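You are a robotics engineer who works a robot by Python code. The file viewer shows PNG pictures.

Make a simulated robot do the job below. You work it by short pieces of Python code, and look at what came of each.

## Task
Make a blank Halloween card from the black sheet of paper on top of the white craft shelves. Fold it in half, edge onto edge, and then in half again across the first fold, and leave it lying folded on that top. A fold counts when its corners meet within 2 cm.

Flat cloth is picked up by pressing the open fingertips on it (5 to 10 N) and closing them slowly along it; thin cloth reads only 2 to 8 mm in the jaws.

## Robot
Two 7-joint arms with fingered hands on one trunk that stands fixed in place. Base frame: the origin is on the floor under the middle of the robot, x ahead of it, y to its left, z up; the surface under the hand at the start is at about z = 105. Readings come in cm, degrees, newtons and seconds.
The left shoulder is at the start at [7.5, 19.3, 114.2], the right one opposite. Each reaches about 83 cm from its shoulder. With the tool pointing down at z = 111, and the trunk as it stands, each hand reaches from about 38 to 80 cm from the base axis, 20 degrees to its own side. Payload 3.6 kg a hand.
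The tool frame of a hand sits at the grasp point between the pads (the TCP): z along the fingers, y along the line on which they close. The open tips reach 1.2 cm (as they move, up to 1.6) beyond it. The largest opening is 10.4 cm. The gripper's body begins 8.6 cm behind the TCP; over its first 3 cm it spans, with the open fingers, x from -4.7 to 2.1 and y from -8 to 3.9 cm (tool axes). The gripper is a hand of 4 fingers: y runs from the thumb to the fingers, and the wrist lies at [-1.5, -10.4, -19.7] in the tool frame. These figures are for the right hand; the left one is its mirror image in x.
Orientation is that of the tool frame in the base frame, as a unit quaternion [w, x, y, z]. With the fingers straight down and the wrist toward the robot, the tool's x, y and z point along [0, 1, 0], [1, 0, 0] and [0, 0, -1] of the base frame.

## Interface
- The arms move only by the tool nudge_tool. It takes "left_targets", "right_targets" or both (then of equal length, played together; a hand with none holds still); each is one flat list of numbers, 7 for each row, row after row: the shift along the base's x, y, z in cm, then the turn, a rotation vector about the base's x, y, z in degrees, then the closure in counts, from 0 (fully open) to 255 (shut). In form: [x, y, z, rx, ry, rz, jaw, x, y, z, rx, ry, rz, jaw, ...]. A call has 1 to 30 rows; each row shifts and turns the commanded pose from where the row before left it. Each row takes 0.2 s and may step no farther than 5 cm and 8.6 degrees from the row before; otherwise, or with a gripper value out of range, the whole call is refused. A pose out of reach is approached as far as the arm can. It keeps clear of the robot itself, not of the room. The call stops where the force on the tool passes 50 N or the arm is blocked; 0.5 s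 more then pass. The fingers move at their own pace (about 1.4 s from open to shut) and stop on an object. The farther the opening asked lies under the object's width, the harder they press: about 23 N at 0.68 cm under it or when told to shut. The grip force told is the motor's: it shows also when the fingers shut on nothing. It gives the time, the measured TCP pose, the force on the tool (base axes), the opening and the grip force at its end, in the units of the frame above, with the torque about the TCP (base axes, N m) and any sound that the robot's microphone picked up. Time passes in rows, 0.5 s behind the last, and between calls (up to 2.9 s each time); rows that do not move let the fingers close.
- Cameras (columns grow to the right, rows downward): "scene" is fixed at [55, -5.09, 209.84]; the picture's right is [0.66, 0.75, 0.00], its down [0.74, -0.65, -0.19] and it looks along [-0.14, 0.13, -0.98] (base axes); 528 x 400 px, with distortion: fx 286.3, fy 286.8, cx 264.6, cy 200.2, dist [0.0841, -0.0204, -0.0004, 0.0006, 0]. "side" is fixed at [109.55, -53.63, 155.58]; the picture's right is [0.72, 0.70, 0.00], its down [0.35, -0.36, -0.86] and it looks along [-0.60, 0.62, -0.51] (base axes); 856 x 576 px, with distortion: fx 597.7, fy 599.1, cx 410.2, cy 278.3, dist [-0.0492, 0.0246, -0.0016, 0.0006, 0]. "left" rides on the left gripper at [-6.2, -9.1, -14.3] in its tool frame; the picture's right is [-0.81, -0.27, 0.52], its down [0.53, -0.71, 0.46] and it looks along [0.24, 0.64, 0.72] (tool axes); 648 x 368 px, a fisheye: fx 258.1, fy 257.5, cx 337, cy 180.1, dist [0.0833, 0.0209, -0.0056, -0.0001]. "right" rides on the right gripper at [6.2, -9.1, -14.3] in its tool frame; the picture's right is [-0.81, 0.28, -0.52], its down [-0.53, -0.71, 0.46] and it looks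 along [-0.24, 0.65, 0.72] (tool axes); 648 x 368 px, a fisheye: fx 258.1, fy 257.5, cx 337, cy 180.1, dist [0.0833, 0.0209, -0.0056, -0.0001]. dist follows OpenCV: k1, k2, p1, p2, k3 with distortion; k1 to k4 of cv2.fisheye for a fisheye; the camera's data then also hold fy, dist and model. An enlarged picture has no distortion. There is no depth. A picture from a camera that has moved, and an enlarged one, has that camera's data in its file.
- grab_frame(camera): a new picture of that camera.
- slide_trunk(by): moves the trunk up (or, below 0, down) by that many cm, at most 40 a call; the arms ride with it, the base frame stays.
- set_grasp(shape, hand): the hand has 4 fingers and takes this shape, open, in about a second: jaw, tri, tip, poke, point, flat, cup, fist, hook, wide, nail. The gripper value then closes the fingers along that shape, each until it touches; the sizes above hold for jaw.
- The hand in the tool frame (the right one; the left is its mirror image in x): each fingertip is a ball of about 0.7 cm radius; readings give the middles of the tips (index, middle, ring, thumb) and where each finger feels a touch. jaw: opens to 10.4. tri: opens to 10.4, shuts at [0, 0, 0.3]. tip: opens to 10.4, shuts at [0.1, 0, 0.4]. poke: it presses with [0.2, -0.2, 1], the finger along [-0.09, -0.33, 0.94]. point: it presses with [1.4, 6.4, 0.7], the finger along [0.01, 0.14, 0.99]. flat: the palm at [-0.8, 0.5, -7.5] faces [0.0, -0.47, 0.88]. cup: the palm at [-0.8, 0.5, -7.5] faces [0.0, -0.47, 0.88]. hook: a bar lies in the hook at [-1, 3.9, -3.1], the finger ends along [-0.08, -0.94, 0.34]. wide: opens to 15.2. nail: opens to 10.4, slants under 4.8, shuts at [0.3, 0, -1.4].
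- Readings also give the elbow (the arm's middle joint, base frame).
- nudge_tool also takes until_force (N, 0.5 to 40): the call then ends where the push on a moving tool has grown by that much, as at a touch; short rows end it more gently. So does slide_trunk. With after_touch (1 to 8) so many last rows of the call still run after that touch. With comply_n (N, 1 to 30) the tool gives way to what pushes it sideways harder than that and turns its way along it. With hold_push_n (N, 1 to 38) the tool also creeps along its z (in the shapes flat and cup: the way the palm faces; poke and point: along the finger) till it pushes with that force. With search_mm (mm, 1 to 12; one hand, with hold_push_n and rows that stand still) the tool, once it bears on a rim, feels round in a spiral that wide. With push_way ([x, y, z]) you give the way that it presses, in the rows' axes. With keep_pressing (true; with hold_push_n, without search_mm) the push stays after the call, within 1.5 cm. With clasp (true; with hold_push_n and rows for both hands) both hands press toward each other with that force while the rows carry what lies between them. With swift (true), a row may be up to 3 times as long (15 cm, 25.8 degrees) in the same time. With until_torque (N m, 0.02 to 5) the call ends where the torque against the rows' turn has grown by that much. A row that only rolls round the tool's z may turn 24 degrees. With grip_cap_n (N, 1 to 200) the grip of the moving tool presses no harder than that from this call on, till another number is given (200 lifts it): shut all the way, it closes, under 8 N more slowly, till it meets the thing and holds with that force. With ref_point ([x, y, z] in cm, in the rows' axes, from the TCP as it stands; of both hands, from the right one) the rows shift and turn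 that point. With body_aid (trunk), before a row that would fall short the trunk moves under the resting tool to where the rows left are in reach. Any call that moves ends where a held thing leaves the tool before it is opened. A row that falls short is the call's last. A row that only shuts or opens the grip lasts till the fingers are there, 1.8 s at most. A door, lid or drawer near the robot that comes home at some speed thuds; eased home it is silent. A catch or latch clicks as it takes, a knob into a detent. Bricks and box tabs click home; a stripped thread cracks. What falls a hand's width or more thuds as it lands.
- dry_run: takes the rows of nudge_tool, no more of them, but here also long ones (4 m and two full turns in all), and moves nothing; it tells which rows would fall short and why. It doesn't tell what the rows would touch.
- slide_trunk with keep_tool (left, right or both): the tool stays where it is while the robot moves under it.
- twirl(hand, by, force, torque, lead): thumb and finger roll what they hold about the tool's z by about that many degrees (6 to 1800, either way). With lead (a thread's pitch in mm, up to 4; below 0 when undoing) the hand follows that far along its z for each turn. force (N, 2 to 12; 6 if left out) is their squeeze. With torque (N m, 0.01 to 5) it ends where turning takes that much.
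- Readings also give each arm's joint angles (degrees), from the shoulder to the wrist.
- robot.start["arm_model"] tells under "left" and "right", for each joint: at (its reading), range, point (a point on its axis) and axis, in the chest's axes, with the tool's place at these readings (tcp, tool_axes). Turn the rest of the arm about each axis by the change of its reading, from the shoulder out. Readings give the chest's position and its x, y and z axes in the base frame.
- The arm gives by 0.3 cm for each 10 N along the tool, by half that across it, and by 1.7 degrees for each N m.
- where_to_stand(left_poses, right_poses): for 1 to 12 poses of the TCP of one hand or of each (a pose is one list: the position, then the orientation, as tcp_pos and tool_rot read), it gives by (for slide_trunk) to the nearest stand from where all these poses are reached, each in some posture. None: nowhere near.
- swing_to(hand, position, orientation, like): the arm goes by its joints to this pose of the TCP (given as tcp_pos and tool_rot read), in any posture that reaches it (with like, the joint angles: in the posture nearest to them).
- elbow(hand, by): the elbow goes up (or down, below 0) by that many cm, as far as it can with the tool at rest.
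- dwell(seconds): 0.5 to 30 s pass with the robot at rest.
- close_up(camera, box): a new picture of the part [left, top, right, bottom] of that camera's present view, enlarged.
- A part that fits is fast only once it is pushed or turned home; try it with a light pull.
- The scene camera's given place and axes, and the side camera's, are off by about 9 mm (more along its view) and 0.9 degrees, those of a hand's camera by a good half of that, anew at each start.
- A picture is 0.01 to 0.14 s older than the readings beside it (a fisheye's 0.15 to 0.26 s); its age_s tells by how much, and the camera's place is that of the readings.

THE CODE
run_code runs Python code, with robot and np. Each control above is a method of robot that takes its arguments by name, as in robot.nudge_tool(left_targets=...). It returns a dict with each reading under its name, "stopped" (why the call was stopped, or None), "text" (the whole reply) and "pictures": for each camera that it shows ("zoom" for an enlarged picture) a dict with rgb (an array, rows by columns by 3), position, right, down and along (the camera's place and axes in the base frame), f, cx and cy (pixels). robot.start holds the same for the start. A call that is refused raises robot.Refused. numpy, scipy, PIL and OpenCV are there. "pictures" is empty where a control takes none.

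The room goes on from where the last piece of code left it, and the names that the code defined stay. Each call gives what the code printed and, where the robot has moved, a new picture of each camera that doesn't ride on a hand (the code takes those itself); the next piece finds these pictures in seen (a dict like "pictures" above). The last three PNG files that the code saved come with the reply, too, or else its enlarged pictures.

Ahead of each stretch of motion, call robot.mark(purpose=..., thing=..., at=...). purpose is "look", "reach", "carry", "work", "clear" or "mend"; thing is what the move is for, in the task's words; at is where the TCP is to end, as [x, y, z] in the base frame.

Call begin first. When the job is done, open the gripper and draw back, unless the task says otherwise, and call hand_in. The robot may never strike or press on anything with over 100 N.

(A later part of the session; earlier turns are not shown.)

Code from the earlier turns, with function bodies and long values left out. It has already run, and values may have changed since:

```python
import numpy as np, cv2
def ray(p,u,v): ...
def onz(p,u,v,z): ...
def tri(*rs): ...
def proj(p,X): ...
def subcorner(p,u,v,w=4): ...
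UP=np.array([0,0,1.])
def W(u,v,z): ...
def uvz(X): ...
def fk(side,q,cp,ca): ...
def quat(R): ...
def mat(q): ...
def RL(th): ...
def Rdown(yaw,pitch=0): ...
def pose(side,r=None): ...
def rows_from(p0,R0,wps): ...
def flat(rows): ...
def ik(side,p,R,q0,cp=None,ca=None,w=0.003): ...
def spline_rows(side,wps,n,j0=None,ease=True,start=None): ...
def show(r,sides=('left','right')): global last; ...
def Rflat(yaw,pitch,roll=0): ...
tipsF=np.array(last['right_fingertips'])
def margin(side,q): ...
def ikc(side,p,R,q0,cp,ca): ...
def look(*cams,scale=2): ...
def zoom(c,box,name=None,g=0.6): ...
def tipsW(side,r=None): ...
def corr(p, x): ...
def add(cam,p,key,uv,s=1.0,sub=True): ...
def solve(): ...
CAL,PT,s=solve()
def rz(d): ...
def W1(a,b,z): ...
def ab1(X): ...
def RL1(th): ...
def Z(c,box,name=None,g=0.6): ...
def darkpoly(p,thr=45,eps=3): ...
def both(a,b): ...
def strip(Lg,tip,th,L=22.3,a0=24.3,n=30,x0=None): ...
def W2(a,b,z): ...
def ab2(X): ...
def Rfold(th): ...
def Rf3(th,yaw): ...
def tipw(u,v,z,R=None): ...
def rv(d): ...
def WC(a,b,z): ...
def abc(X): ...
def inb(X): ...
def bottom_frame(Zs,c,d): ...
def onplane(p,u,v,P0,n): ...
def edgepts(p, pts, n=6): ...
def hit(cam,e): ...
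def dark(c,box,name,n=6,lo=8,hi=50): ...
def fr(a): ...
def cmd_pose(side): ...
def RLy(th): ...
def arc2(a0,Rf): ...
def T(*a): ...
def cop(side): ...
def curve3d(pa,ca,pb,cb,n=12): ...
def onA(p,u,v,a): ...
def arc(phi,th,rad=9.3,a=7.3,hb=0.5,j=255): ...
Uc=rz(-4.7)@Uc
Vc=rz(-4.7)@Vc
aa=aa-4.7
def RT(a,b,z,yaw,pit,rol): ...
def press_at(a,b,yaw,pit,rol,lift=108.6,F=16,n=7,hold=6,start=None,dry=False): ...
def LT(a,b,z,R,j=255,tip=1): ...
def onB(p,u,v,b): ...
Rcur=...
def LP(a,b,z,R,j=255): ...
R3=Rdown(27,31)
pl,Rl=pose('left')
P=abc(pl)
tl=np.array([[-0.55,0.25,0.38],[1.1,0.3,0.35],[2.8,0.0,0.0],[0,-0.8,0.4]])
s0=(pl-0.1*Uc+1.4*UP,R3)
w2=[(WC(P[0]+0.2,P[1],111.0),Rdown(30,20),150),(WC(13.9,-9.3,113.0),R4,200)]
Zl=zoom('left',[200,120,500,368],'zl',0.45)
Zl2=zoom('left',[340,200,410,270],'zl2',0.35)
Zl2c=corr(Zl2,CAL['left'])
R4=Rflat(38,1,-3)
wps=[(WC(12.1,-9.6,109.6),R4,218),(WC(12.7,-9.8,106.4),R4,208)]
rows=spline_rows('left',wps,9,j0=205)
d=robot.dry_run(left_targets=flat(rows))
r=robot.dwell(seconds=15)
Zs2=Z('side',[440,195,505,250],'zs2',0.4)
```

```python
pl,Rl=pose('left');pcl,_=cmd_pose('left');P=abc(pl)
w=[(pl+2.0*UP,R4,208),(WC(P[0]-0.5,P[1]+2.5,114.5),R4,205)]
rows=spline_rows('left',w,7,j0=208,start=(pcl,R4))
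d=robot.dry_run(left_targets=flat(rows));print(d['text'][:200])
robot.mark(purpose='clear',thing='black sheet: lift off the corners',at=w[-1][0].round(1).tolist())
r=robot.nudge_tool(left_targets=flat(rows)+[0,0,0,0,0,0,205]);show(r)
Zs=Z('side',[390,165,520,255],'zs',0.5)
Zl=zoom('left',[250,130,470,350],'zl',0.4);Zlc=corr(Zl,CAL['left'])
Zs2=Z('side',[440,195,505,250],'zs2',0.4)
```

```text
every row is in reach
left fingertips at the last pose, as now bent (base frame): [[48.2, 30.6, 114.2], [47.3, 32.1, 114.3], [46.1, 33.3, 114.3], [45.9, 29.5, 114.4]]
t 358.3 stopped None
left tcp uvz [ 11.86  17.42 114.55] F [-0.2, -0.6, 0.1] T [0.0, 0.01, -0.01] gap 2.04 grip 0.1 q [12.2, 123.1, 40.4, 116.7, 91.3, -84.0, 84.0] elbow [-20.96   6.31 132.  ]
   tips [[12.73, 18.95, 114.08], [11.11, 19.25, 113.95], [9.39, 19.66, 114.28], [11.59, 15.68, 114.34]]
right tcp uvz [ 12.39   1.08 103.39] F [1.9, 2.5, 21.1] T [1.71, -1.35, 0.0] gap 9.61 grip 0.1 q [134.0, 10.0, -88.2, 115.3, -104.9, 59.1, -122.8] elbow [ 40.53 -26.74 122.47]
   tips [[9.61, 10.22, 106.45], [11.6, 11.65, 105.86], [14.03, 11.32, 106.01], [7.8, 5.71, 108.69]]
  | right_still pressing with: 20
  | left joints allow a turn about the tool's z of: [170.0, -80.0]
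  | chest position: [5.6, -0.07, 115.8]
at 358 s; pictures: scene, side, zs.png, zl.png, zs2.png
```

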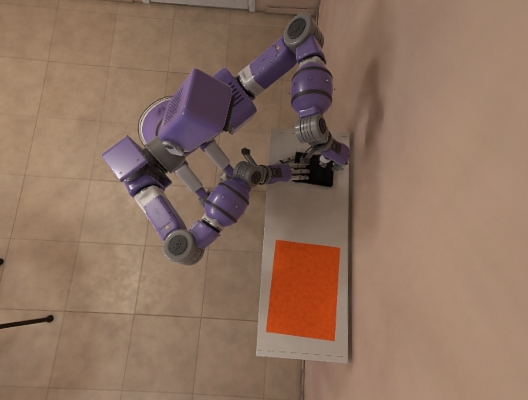

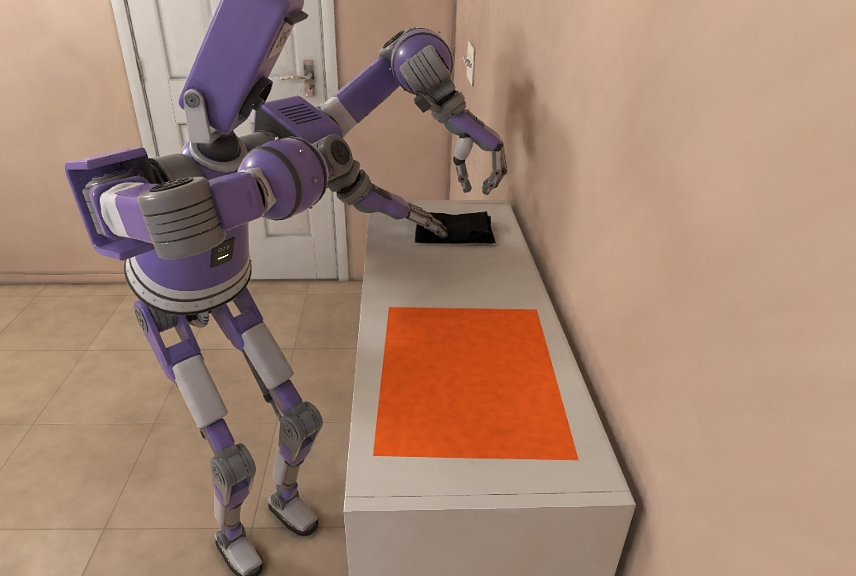

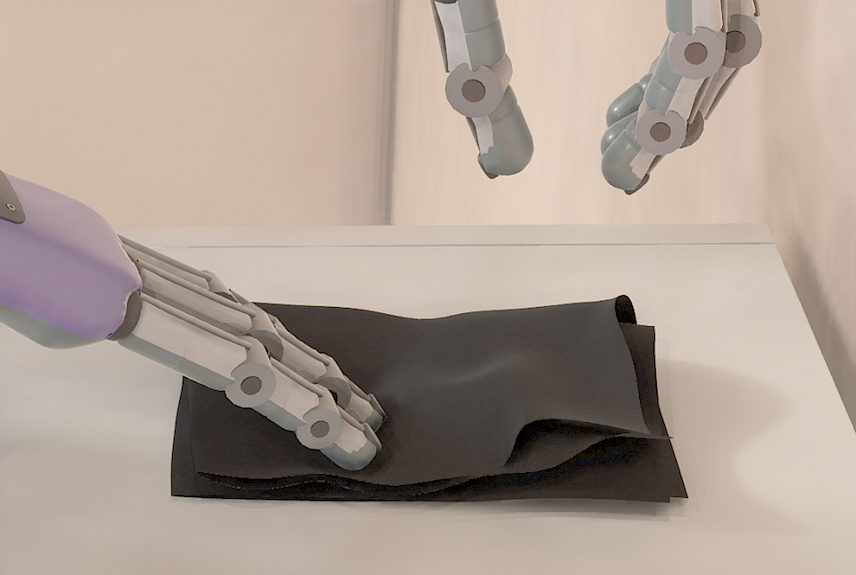

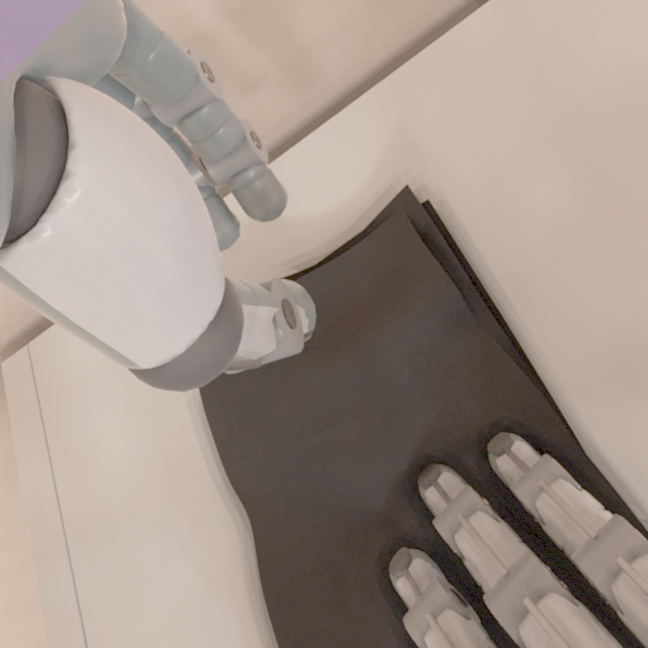

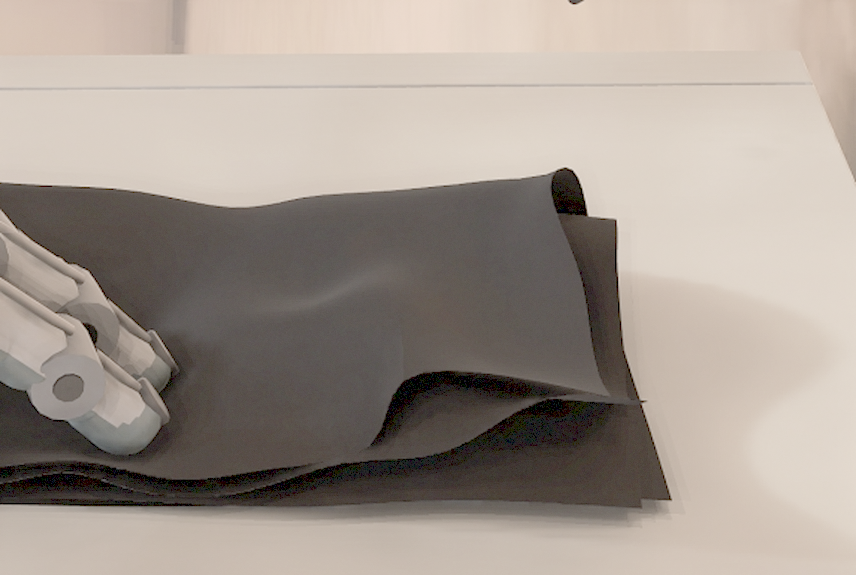

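```python
pr,Rr_=pose('right');pc,_=cmd_pose('right')
w=[(pr+3.0*UP,Rcur,0),(pr+7.5*UP-6.0*Uc-1.0*Vc,Rcur,0)]
rows=spline_rows('right',w,8,start=(pc,Rcur))
d=robot.dry_run(right_targets=flat(rows));print(d['text'][:200])
robot.mark(purpose='clear',thing='black sheet: lift off the card',at=w[-1][0].round(1).tolist())
r=robot.nudge_tool(right_targets=flat(rows)+[0,0,0,0,0,0,0]*3);show(r)
Zs=Z('side',[400,190,510,255],'zs',0.45)
Zl=zoom('left',[280,150,520,368],'zl',0.4);Zlc=corr(Zl,CAL['left'])
Zc=Z('scene',[280,140,345,195],'zc',0.4)
```

```text
every row is in reach
right fingertips at the last pose, as now bent (base frame): [[36.2, 22.0, 113.9], [38.6, 21.7, 113.2], [40.1, 19.8, 113.4], [32.0, 20.2, 116.5]]
t 360.6 stopped None
left tcp uvz [ 12.06  17.62 114.5 ] F [0.2, -0.2, -0.5] T [-0.01, -0.01, 0.0] gap 2.04 grip 0.0 q [12.1, 123.2, 40.4, 116.7, 91.3, -84.0, 84.1] elbow [-20.85   6.19 131.82]
   tips [[12.92, 19.15, 114.03], [11.3, 19.44, 113.9], [9.59, 19.85, 114.23], [11.79, 15.87, 114.3]]
right tcp uvz [ 12.8   -5.18 111.6 ] F [-0.1, -0.2, -0.6] T [-0.02, 0.04, 0.0] gap 9.61 grip 0.1 q [143.1, 15.6, -77.3, 118.4, -85.3, 68.8, -126.2] elbow [ 40.99 -30.75 127.8 ]
   tips [[10.02, 4.18, 113.87], [12.01, 5.55, 113.17], [14.44, 5.23, 113.37], [8.17, -0.12, 116.46]]
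  | left_mean force: [0.07, 0.13, 0.55]
  | right_mean force: [-0.04, 0.03, 0.16]
  | right joints allow a turn about the tool's z of: [40.0, -30.0]
  | chest position: [5.75, 0.03, 115.87]
at 361 s; pictures: scene, side, zs.png, zl.png, zc.png
```

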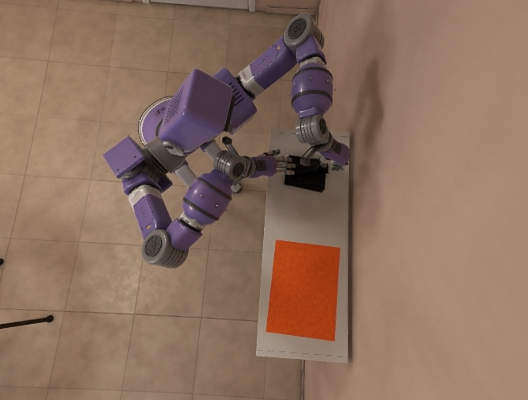

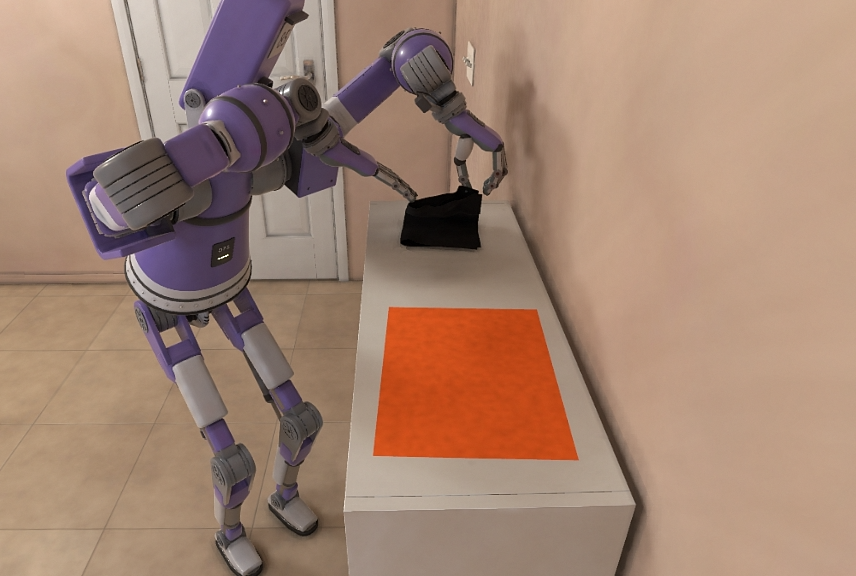

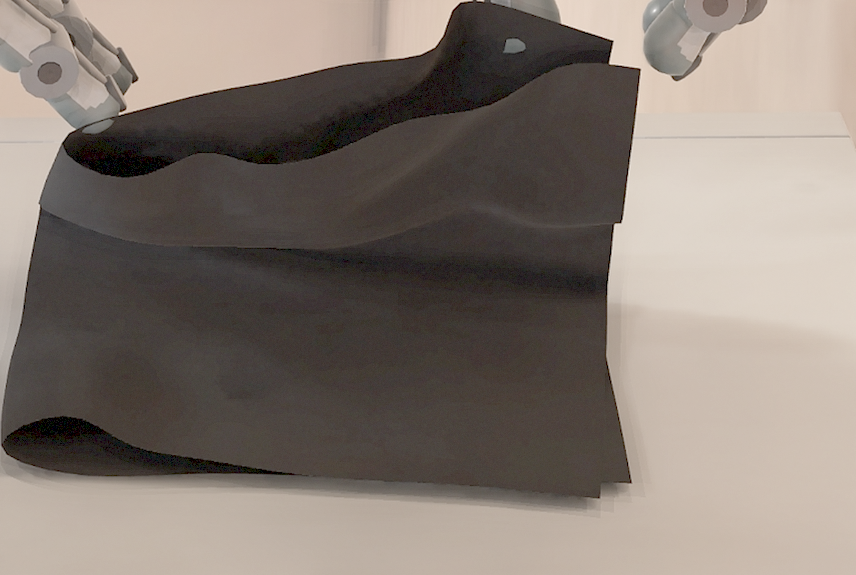

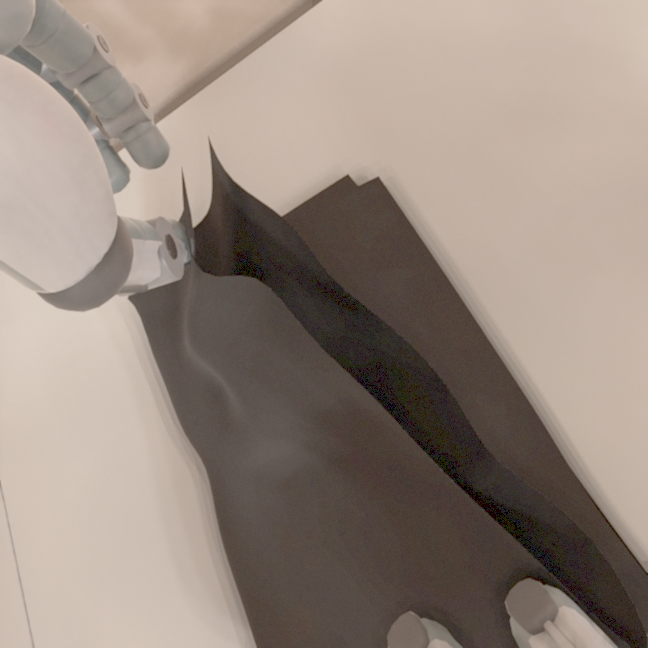

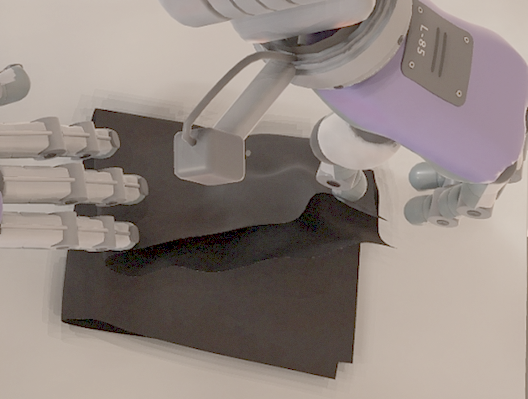

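```python
rowsR=[[0,0,z,0,0,0,0] for z in (0.7,1.2,1.3,1.0,0.5,0,0,0)]
rowsL=[[0,0,z,0,0,0,205] for z in (0.8,1.4,1.5,1.2,0.6,0,0,0)]
d=robot.dry_run(right_targets=flat(rowsR),left_targets=flat(rowsL));print(d['text'][:200])
robot.mark(purpose='clear',thing='black sheet: lift clear of the flap',at=(pose('right')[0]+4.7*UP).round(1).tolist())
r=robot.nudge_tool(right_targets=flat(rowsR),left_targets=flat(rowsL));show(r)
Zs=Z('side',[385,170,510,260],'zs',0.45)
Zl=zoom('left',[280,150,520,368],'zl',0.4);Zlc=corr(Zl,CAL['left'])
Zc=Z('scene',[275,135,345,197],'zc',0.4)
```

```text
every row is in reach
left fingertips at the last pose, as now bent (base frame): [[48.5, 30.8, 119.6], [47.5, 32.2, 119.6], [46.5, 33.6, 119.8], [45.4, 29.2, 119.8]]
right fingertips at the last pose
t 363.1 stopped None
left tcp uvz [ 12.14  17.44 119.94] F [-0.4, 0.5, -0.1] T [0.0, -0.01, 0.01] gap 2.04 grip 0.1 q [15.9, 127.5, 43.5, 108.0, 98.1, -88.3, 77.2] elbow [-20.22   4.77 133.32]
   tips [[13.01, 18.97, 119.47], [11.39, 19.26, 119.34], [9.67, 19.67, 119.67], [11.88, 15.69, 119.74]]
right tcp uvz [ 12.68  -5.31 116.38] F [0.4, 0.4, 0.1] T [0.0, 0.01, 0.0] gap 9.61 grip 0.1 q [147.4, 14.5, -71.9, 112.1, -78.4, 73.8, -129.9] elbow [ 40.1  -31.16 129.17]
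   tips [[9.93, 4.07, 118.63], [11.94, 5.43, 117.94], [14.36, 5.11, 118.14], [8.06, -0.22, 121.22]]
  | left_mean force: [0.06, 0.17, 0.2]
  | right_mean force: [0.12, -0.07, -0.08]
  | left joints allow a turn about the tool's z of: [150.0, -60.0]
  | right joints allow a turn about the tool's z of: [0.0, -40.0]
  | chest position: [5.77, -0.13, 115.09]
at 363 s; pictures: scene, side, zs.png, zl.png, zc.png
```

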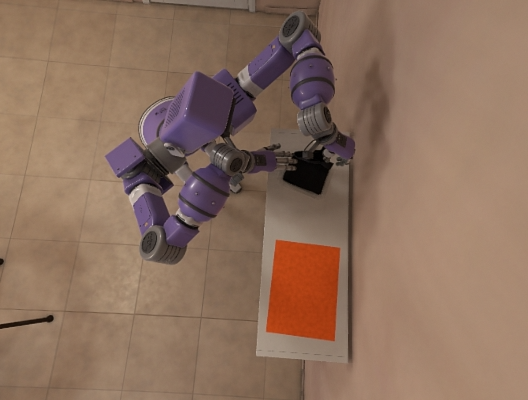

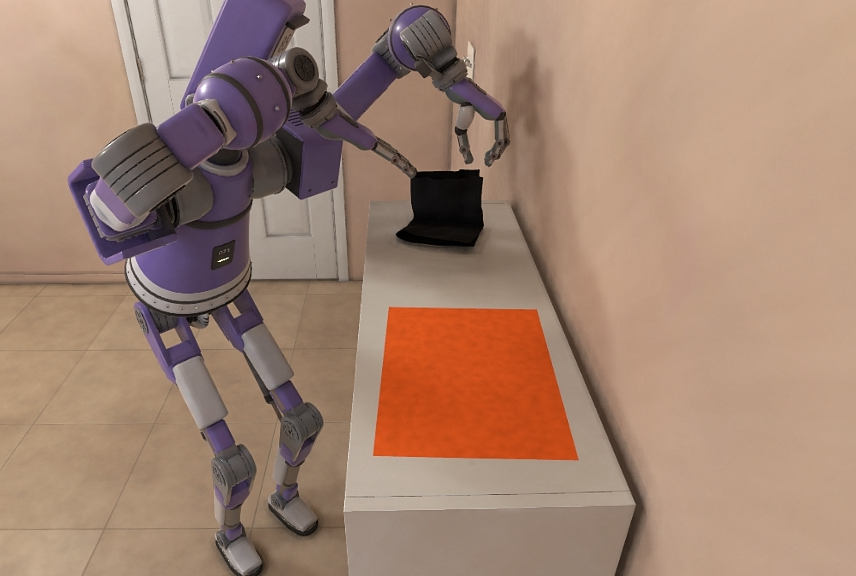

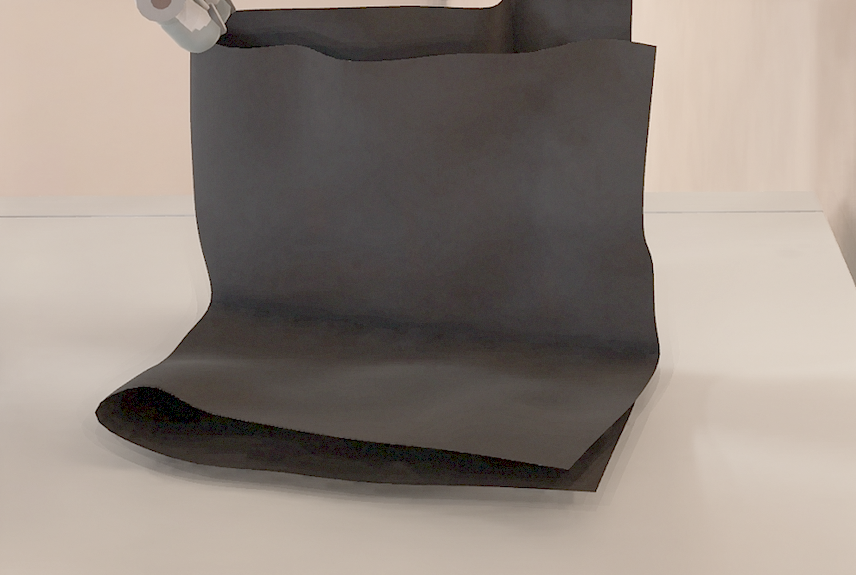

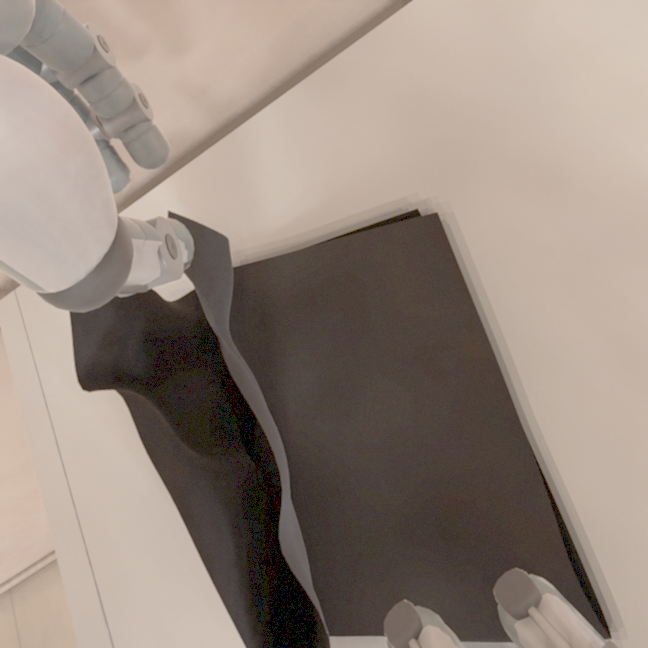

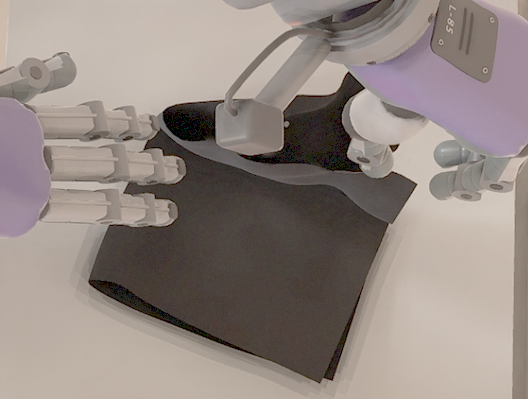

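```python
Za=zoom('left',[290,215,390,315],'za',0.3)
Zb=zoom('left',[320,275,420,368],'zb',0.3)
Rr=look('right')['right']
```

```text
at 363 s; pictures: za.png, zb.png, right.png
```

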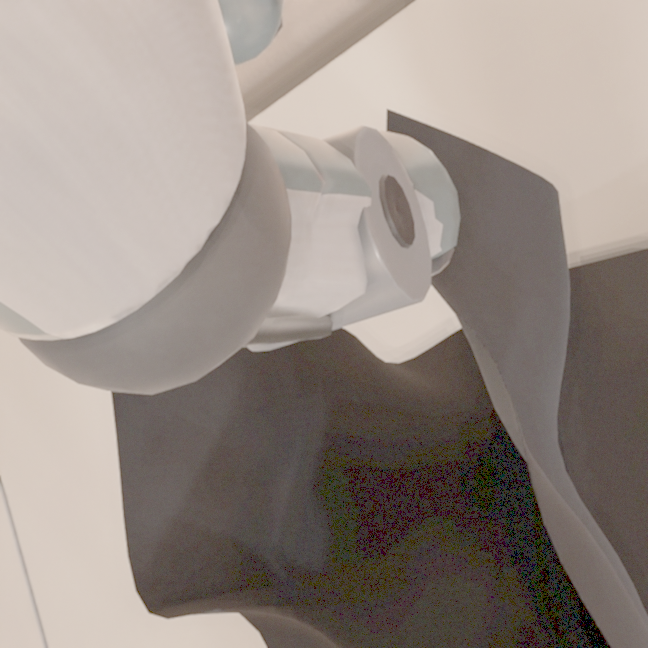

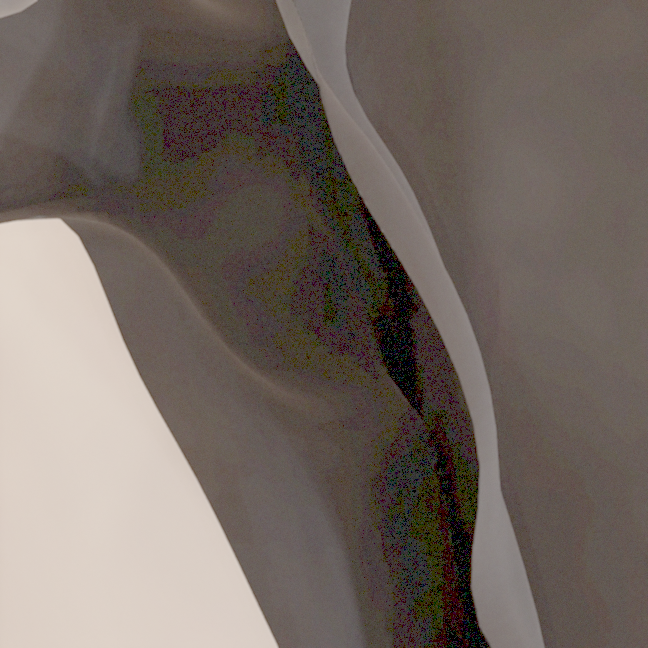

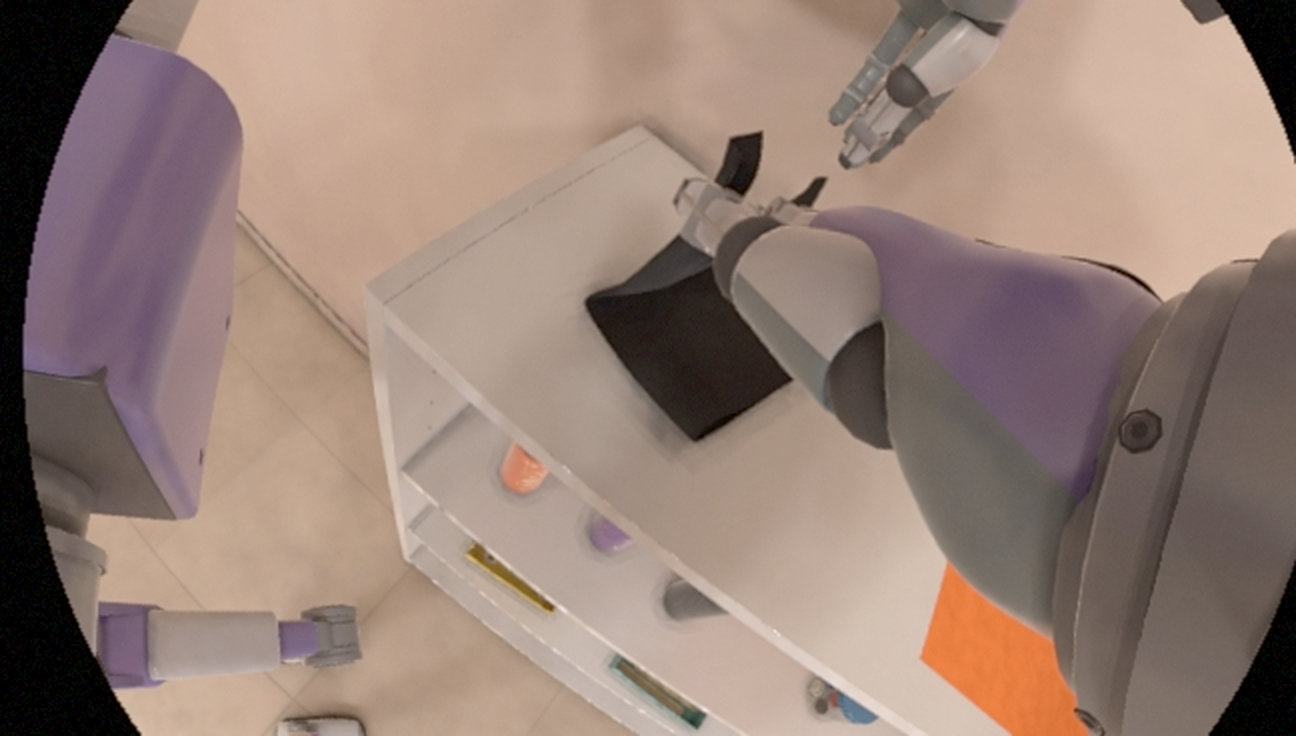

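```python
Rc_=corr(Rr,CAL['right'])
Zs=Z('side',[385,160,510,260],'zs',0.4)
Zr=zoom('right',[280,50,430,230],'zr',0.35);Zrc=corr(Zr,CAL['right'])
Zc=Z('scene',[275,135,345,197],'zc',0.35)
```

```text
at 363 s; pictures: zs.png, zr.png, zc.png
```

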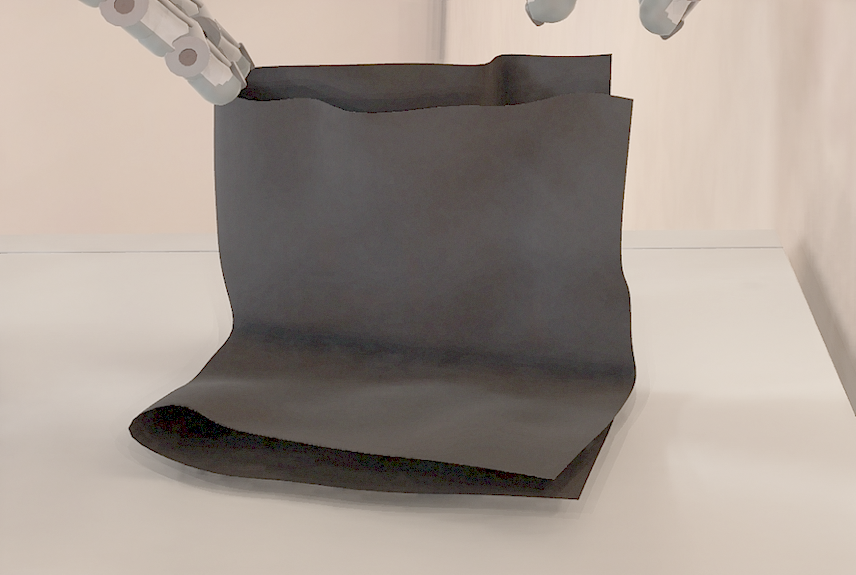

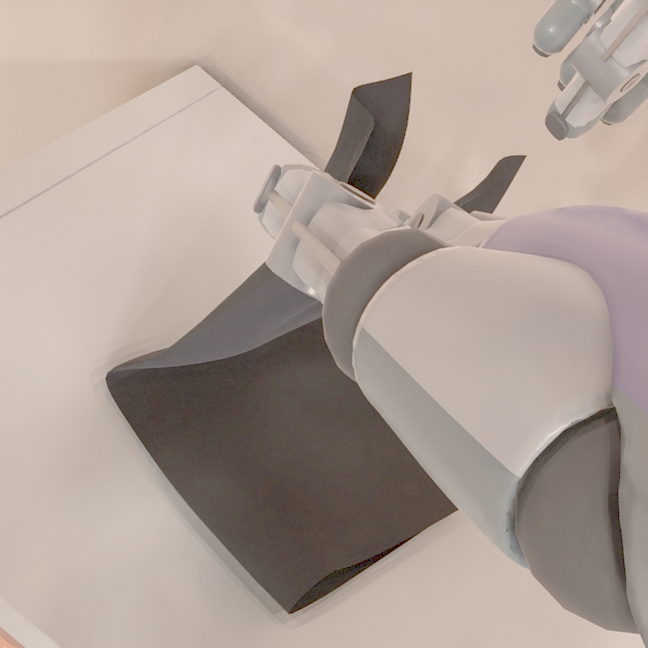

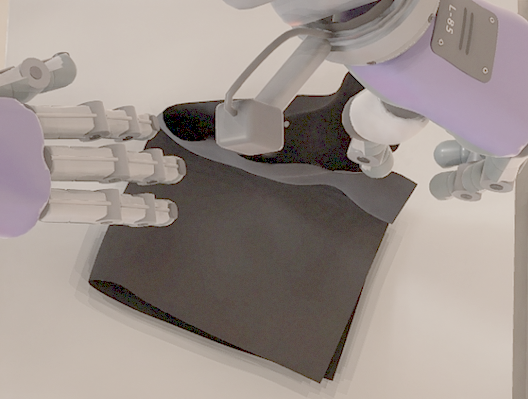

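```python
pts=dict(M1=T((Zs,129,428),(Zc,89,282)),M1b=T((Zs,129,428),(Zrc,291,613)),A=T((Zs,553,479),(Zc,322,382)),D=T((Zs,579,498),(Zc,334,379)),
 K=T((Zs,234,325),(Zrc,106,377)),B=T((Zs,633,99),(Zc,416,184)),Bb=T((Zs,633,99),(Zrc,526,155)),C=T((Zs,611,54),(Zrc,412,72)),M2=T((Zs,214,100),(Zc,158,122)))
for k,v in pts.items(): print(k,v,uvz(WC(*v[0])))
Zac=corr(Za,CAL['left'])
print('hinge outer end',abc(onz(Zac,395,362,105.3)))
lc=[(418,210),(330,238),(235,266)]
print(curve3d(Zs,[(553,479),(612,422),(635,378),(631,290),(621,262),(633,99)],Zc,[(322,382),(360,290),(387,222),(394,222),(416,184)],n=10))
```

```text
M1 ([-2.9, -12.2, 106.7], [0.04, 0.04]) [ 15.04   1.97 106.7 ]
M1b ([-2.9, -12.4, 106.9], [0.01, 0.01]) [ 15.24   1.94 106.9 ]
A ([10.7, -16.1, 107.3], [0.1, 0.1]) [ 20.65  14.96 107.3 ]
D ([11.6, -15.6, 106.4], [0.05, 0.05]) [ 20.27  15.91 106.4 ]
K ([-0.1, -1.5, 105.6], [0.0, 0.0]) [  4.79   6.12 105.6 ]
B ([13.0, -7.0, 116.4], [0.03, 0.03]) [ 11.92  18.41 116.4 ]
Bb ([12.9, -7.1, 116.5], [0.08, 0.08]) [ 12.01  18.29 116.5 ]
C ([12.5, -1.8, 116.1], [0.07, 0.07]) [  6.7   18.58 116.1 ]
M2 ([-0.6, -5.4, 115.4], [0.02, 0.02]) [  8.59   5.12 115.4 ]
hinge outer end [ 13.66  -1.87 105.3 ]
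[[ 10.73 -16.07 107.32   0.1 ]
 [ 11.79 -12.65 106.75   0.  ]
 [ 12.97  -8.36 105.91   0.  ]
 [ 13.66  -5.94 106.31   0.01]
 [ 13.44  -6.57 108.27   0.01]
 [ 13.12  -7.19 110.16   0.01]
 [ 12.84  -7.78 111.99   0.  ]
 [ 12.85  -7.7  113.54   0.  ]
 [ 12.88  -7.44 115.01   0.  ]
 [ 12.91  -7.21 116.47   0.  ]]
at 363 s; pictures: none, as the robot has not moved
```

```python
P_={k:WC(*v[0]) for k,v in pts.items()}
Mc=WC(-0.1,-1.5,0);Uc=rz(-13.6)@Uc;Vc=rz(-13.6)@Vc;aa=aa-13.6
yawA=np.degrees(np.arctan2(Uc[1],Uc[0]));print(yawA,uvz(Mc))
for k,v in P_.items(): print(k,abc(v).round(1))
print(abc(tipsW('left')).round(1),abc(tipsW('right')).round(1))
tipsJL=np.array([[-0.6,5.9,0.3],[1.1,5.9,0.4],[2.8,6,0],[0,-6,0.2]])
def tipsLj(j):
    t=tipsJL.copy();t[:3,1]-=5.2*j/255;t[3,1]+=5.2*j/255;return t
Rl_=Rflat(yawA+3,0,8)
print(abc(tipsLj(20)@Rl_.T+WC(7.7,-5,106)).round(2).tolist())
wR=[RT(1.8,-7.7,110.3,48,0,8),RT(2.7,-7.9,105.3,48,-4,10)]
print(abc(tipsF@wR[-1][1].T+wR[-1][0]).round(1).tolist())
rowsR=spline_rows('right',wR,11)
print(robot.dry_run(right_targets=flat(rowsR))['text'][:400])
wL=[(WC(8.5,1.5,119.5),Rflat(yawA+3,0,-5),60),(WC(7.7,4.8,115.5),Rflat(yawA+3,0,-12),20),(WC(7.7,4.0,112.5),Rflat(yawA+3,0,-12),20)]
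rowsL=spline_rows('left',wL,11,j0=205)
print(robot.dry_run(right_targets=flat(rowsR),left_targets=flat(rowsL))['text'][:600])
```

```text
26.32938294691204 [4.79 6.12 0.  ]
M1 [ -0.2 -11.1 106.7]
M1b [ -0.2 -11.3 106.9]
A [ 13.9 -11.7 107.3]
D [ 14.7 -11.  106.4]
K [  0.    0.  105.6]
B [ 14.   -2.3 116.4]
Bb [ 14.   -2.4 116.5]
C [ 12.3   2.7 116.1]
M2 [  0.4  -3.9 115.4]
[[ 14.9  -3.1 119.5]
 [ 14.6  -1.5 119.3]
 [ 14.4   0.3 119.7]
 [ 11.5  -3.2 119.7]] [[ -0.1  -5.5 118.6]
 [  1.9  -6.9 117.9]
 [  2.5  -9.3 118.1]
 [ -4.7  -5.3 121.2]]
[[13.21, -5.26, 105.62], [13.12, -3.57, 105.76], [13.14, -1.94, 106.39], [2.11, -5.26, 105.8]]
[[0.9, -6.3, 106.1], [2.7, -7.9, 105.3], [2.5, -10.2, 105.2], [-4.4, -4.8, 108.5]]
every row is in reach
right fingertips at the last pose, as now bent (base frame): [[37.5, 22.0, 106.3], [39.9, 21.3, 105.5], [41.0, 19.2, 105.4], [33.0, 20.6, 108.7]]
every row is in reach
left fingertips at the last pose, as now bent (base frame): [[40.6, 34.2, 112.3], [39.9, 35.7, 112.0], [39.1, 37.2, 111.9], [37.3, 33.0, 112.3]]
right fingertips at the last pose, as now bent (base frame): [[37.5, 22.0, 106.3], [39.9, 21.3, 105.5], [41.0, 19.2, 105.4], [33.0, 20.6, 108.7]]
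at 363 s; pictures: scene, side
```

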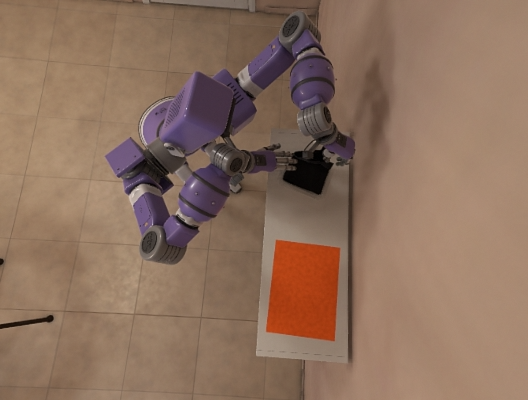

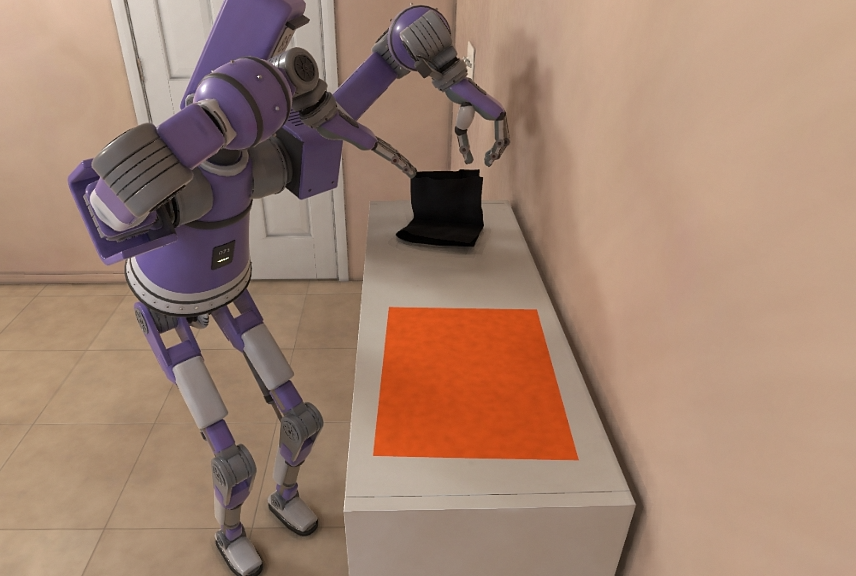

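```python
RF=Rflat(48,-4,10)
wR=[RT(1.7,-8.3,113.5,52,1,7),RT(1.9,-8.2,109.6,49,-2,9),RT(2.7,-8.0,105.3,48,-4,10)]
rowsR=spline_rows('right',wR,12)
RB=lambda rol,pit=0: Rflat(yawA+3,pit,rol)
wL=[(WC(8.5,2.5,119.8),RB(-5),110),(WC(6.8,5.4,116.5),RB(-12),60),(WC(6.8,4.6,112.4),RB(-12),60)]
rowsL=spline_rows('left',wL,12,j0=205)
d=robot.dry_run(right_targets=flat(rowsR),left_targets=flat(rowsL));print(d['text'][:200])
robot.mark(purpose='mend',thing='black sheet: hold the base to close the sprung flap',at=wR[-1][0].round(1).tolist())
r=robot.nudge_tool(right_targets=flat(rowsR),left_targets=flat(rowsL));show(r)
r=robot.nudge_tool(right_targets=[0,0,0,0,0,0,0]*5,hold_push_n=16,push_way=[0,0,-1],keep_pressing=True);show(r,('right',))
Rcur=RF
print(abc(tipsW('left')).round(1),abc(tipsW('right')).round(1))
Zs=Z('side',[385,160,510,260],'zs',0.45)
Zl=zoom('left',[230,100,520,368],'zl',0.4);Zlc=corr(Zl,CAL['left'])
Zr=zoom('right',[200,0,450,170],'zr',0.45);Zrc=corr(Zr,CAL['right'])
```

```text
every row is in reach
left fingertips at the last pose, as now bent (base frame): [[39.5, 34.3, 112.2], [38.8, 35.8, 111.9], [38.0, 37.4, 111.8], [36.3, 33.2, 112.2]]
right fingertips at the last pose
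t 365.9 stopped None
left tcp uvz [  2.82  14.08 112.4 ] F [0.2, 0.6, -1.7] T [0.01, -0.04, 0.0] gap 7.89 grip 0.1 q [36.1, 87.0, 39.5, 133.0, 86.2, -102.8, 70.6] elbow [-28.83   7.17 114.27]
   tips [[4.91, 18.32, 112.14], [3.2, 18.86, 111.91], [1.71, 19.43, 111.87], [1.33, 9.44, 112.02]]
right tcp uvz [ 11.65  -4.34 103.14] F [-0.3, -0.9, 2.4] T [0.15, -0.15, -0.02] gap 9.61 grip 0.0 q [138.1, 15.5, -87.3, 130.6, -110.4, 62.9, -98.7] elbow [ 41.92 -30.18 123.19]
   tips [[10.86, 5.07, 106.51], [13.02, 6.22, 105.82], [15.32, 5.26, 105.62], [8.51, 0.8, 108.89]]
  | left joints allow a turn about the tool's z of: [220.0, -130.0]
  | right joints allow a turn about the tool's z of: [320.0, -40.0]
  | chest position: [5.75, 0.06, 114.75]
t 367.7 stopped None
right tcp uvz [ 11.7   -4.29 102.53] F [-1.0, -0.7, 12.8] T [0.74, -1.04, 0.01] gap 9.61 grip 0.0 q [136.9, 15.7, -88.3, 132.2, -115.2, 62.9, -96.7] elbow [ 42.4  -29.73 122.62]
   tips [[10.88, 4.99, 106.25], [12.96, 6.18, 105.79], [15.17, 5.39, 105.65], [8.48, 0.74, 108.44]]
  | left_mean force: [-0.13, 0.09, -0.04]
  | right_mean force: [-0.62, -0.5, 8.13]
  | right_still pressing with: 16
  | right joints allow a turn about the tool's z of: [320.0, -40.0]
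  | chest position: [5.79, -0.1, 114.74]
[[ 11.4   4.3 112.3]
 [ 11.3   6.1 112.1]
 [ 11.3   7.7 112.1]
 [  1.8   4.4 112.2]] [[  1.1  -6.1 106.2]
 [  3.   -7.6 105.8]
 [  3.  -10.  105.7]
 [ -3.7  -5.4 108.4]]
at 368 s; pictures: scene, side, zs.png, zl.png, zr.png
```

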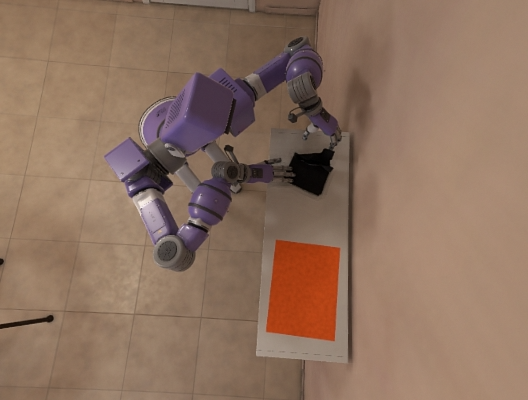

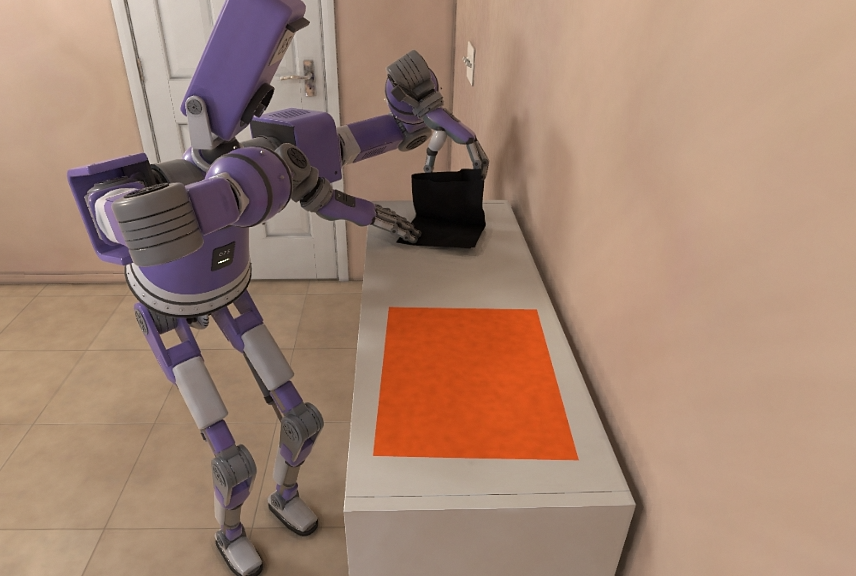

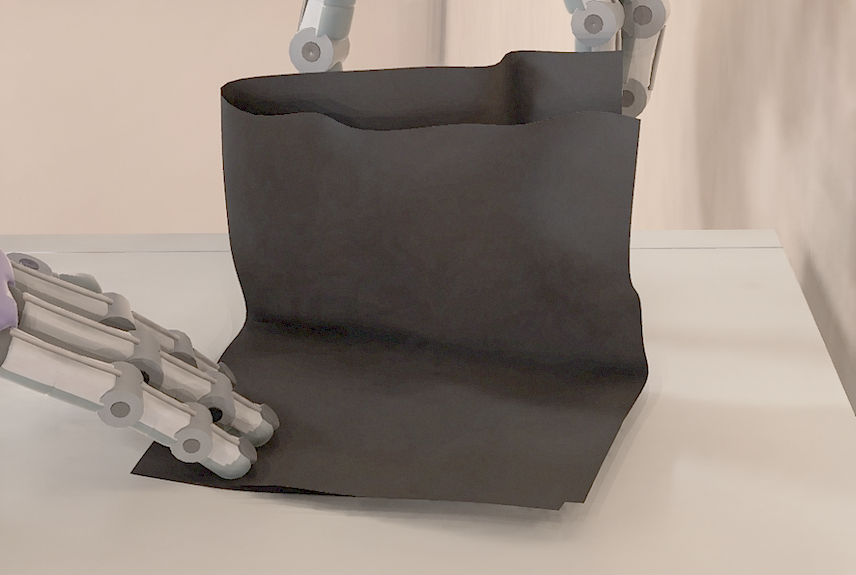

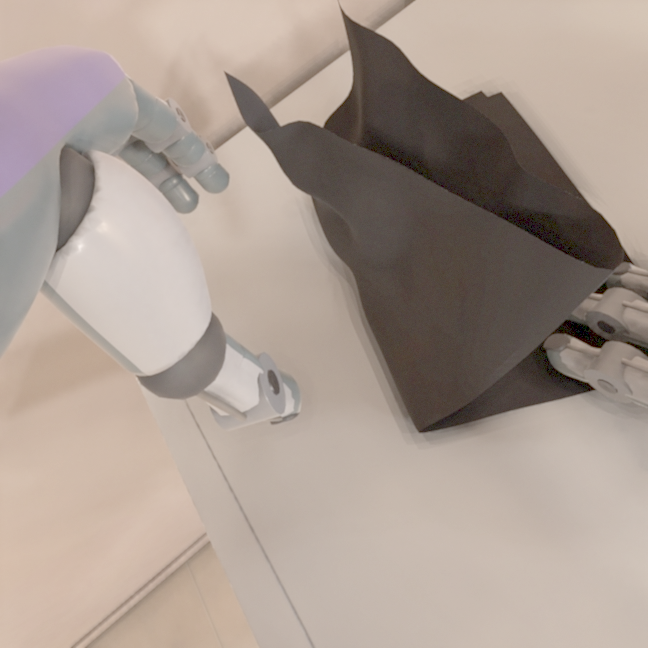

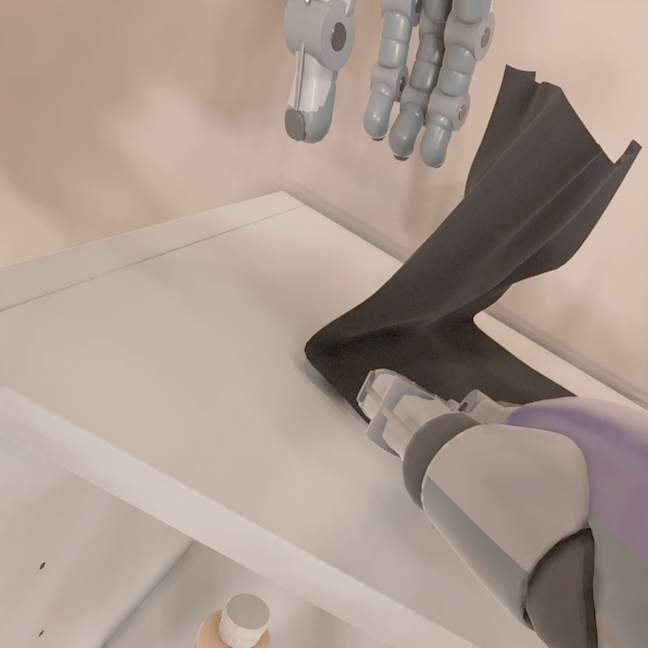

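```python
Zr2=zoom('right',[335,25,440,120],'zr2',0.35);Zr2c=corr(Zr2,CAL['right'])
for q in [(575,398),(530,366),(500,345),(476,322),(478,312),(497,300),(510,282),(558,268),(600,215),(641,148)]:
    print(q,onA(Zrc,*q,14.8).round(1))
print('K',T((Zs,246,316),(Zrc,305,350)),T((Zlc,420,432),(Zrc,305,350)))
print('M1',abc(onz(Zs,131,473,105.3)),'D',T((Zs,584,502),(Zlc,482,91)),'A',T((Zs,559,509),(Zlc,502,92)))
print('B',T((Zs,640,120),(Zrc,641,148)),'C',T((Zs,622,51),(Zlc,224,71)),'M2',T((Zs,221,90),(Zlc,615,272)))
Zs2=Z('side',[465,175,500,250],'zs2',0.35)
```

```text
(575, 398) [ 14.8  -8.6 106.3]
(530, 366) [ 14.8  -5.5 106.2]
(500, 345) [ 14.8  -3.3 106.2]
(476, 322) [ 14.8  -1.4 106.4]
(478, 312) [ 14.8  -1.1 106.9]
(497, 300) [ 14.8  -1.7 108. ]
(510, 282) [ 14.8  -1.8 109.1]
(558, 268) [ 14.8  -3.7 110.9]
(600, 215) [ 14.8  -4.  113.7]
(641, 148) [ 14.8  -3.8 116.5]
K ([0.4, 0.1, 105.9], [0.04, 0.04]) ([0.1, -0.0, 106.0], [0.02, 0.02])
M1 [ -0.06 -11.41 105.3 ] D ([14.7, -11.4, 106.4], [0.13, 0.13]) A ([14.1, -12.1, 106.5], [0.13, 0.13])
B ([14.5, -3.9, 116.4], [0.07, 0.07]) C ([12.8, 1.5, 116.5], [0.05, 0.05]) M2 ([0.8, -4.8, 116.1], [0.17, 0.17])
at 368 s; pictures: zr2.png, zs2.png
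```

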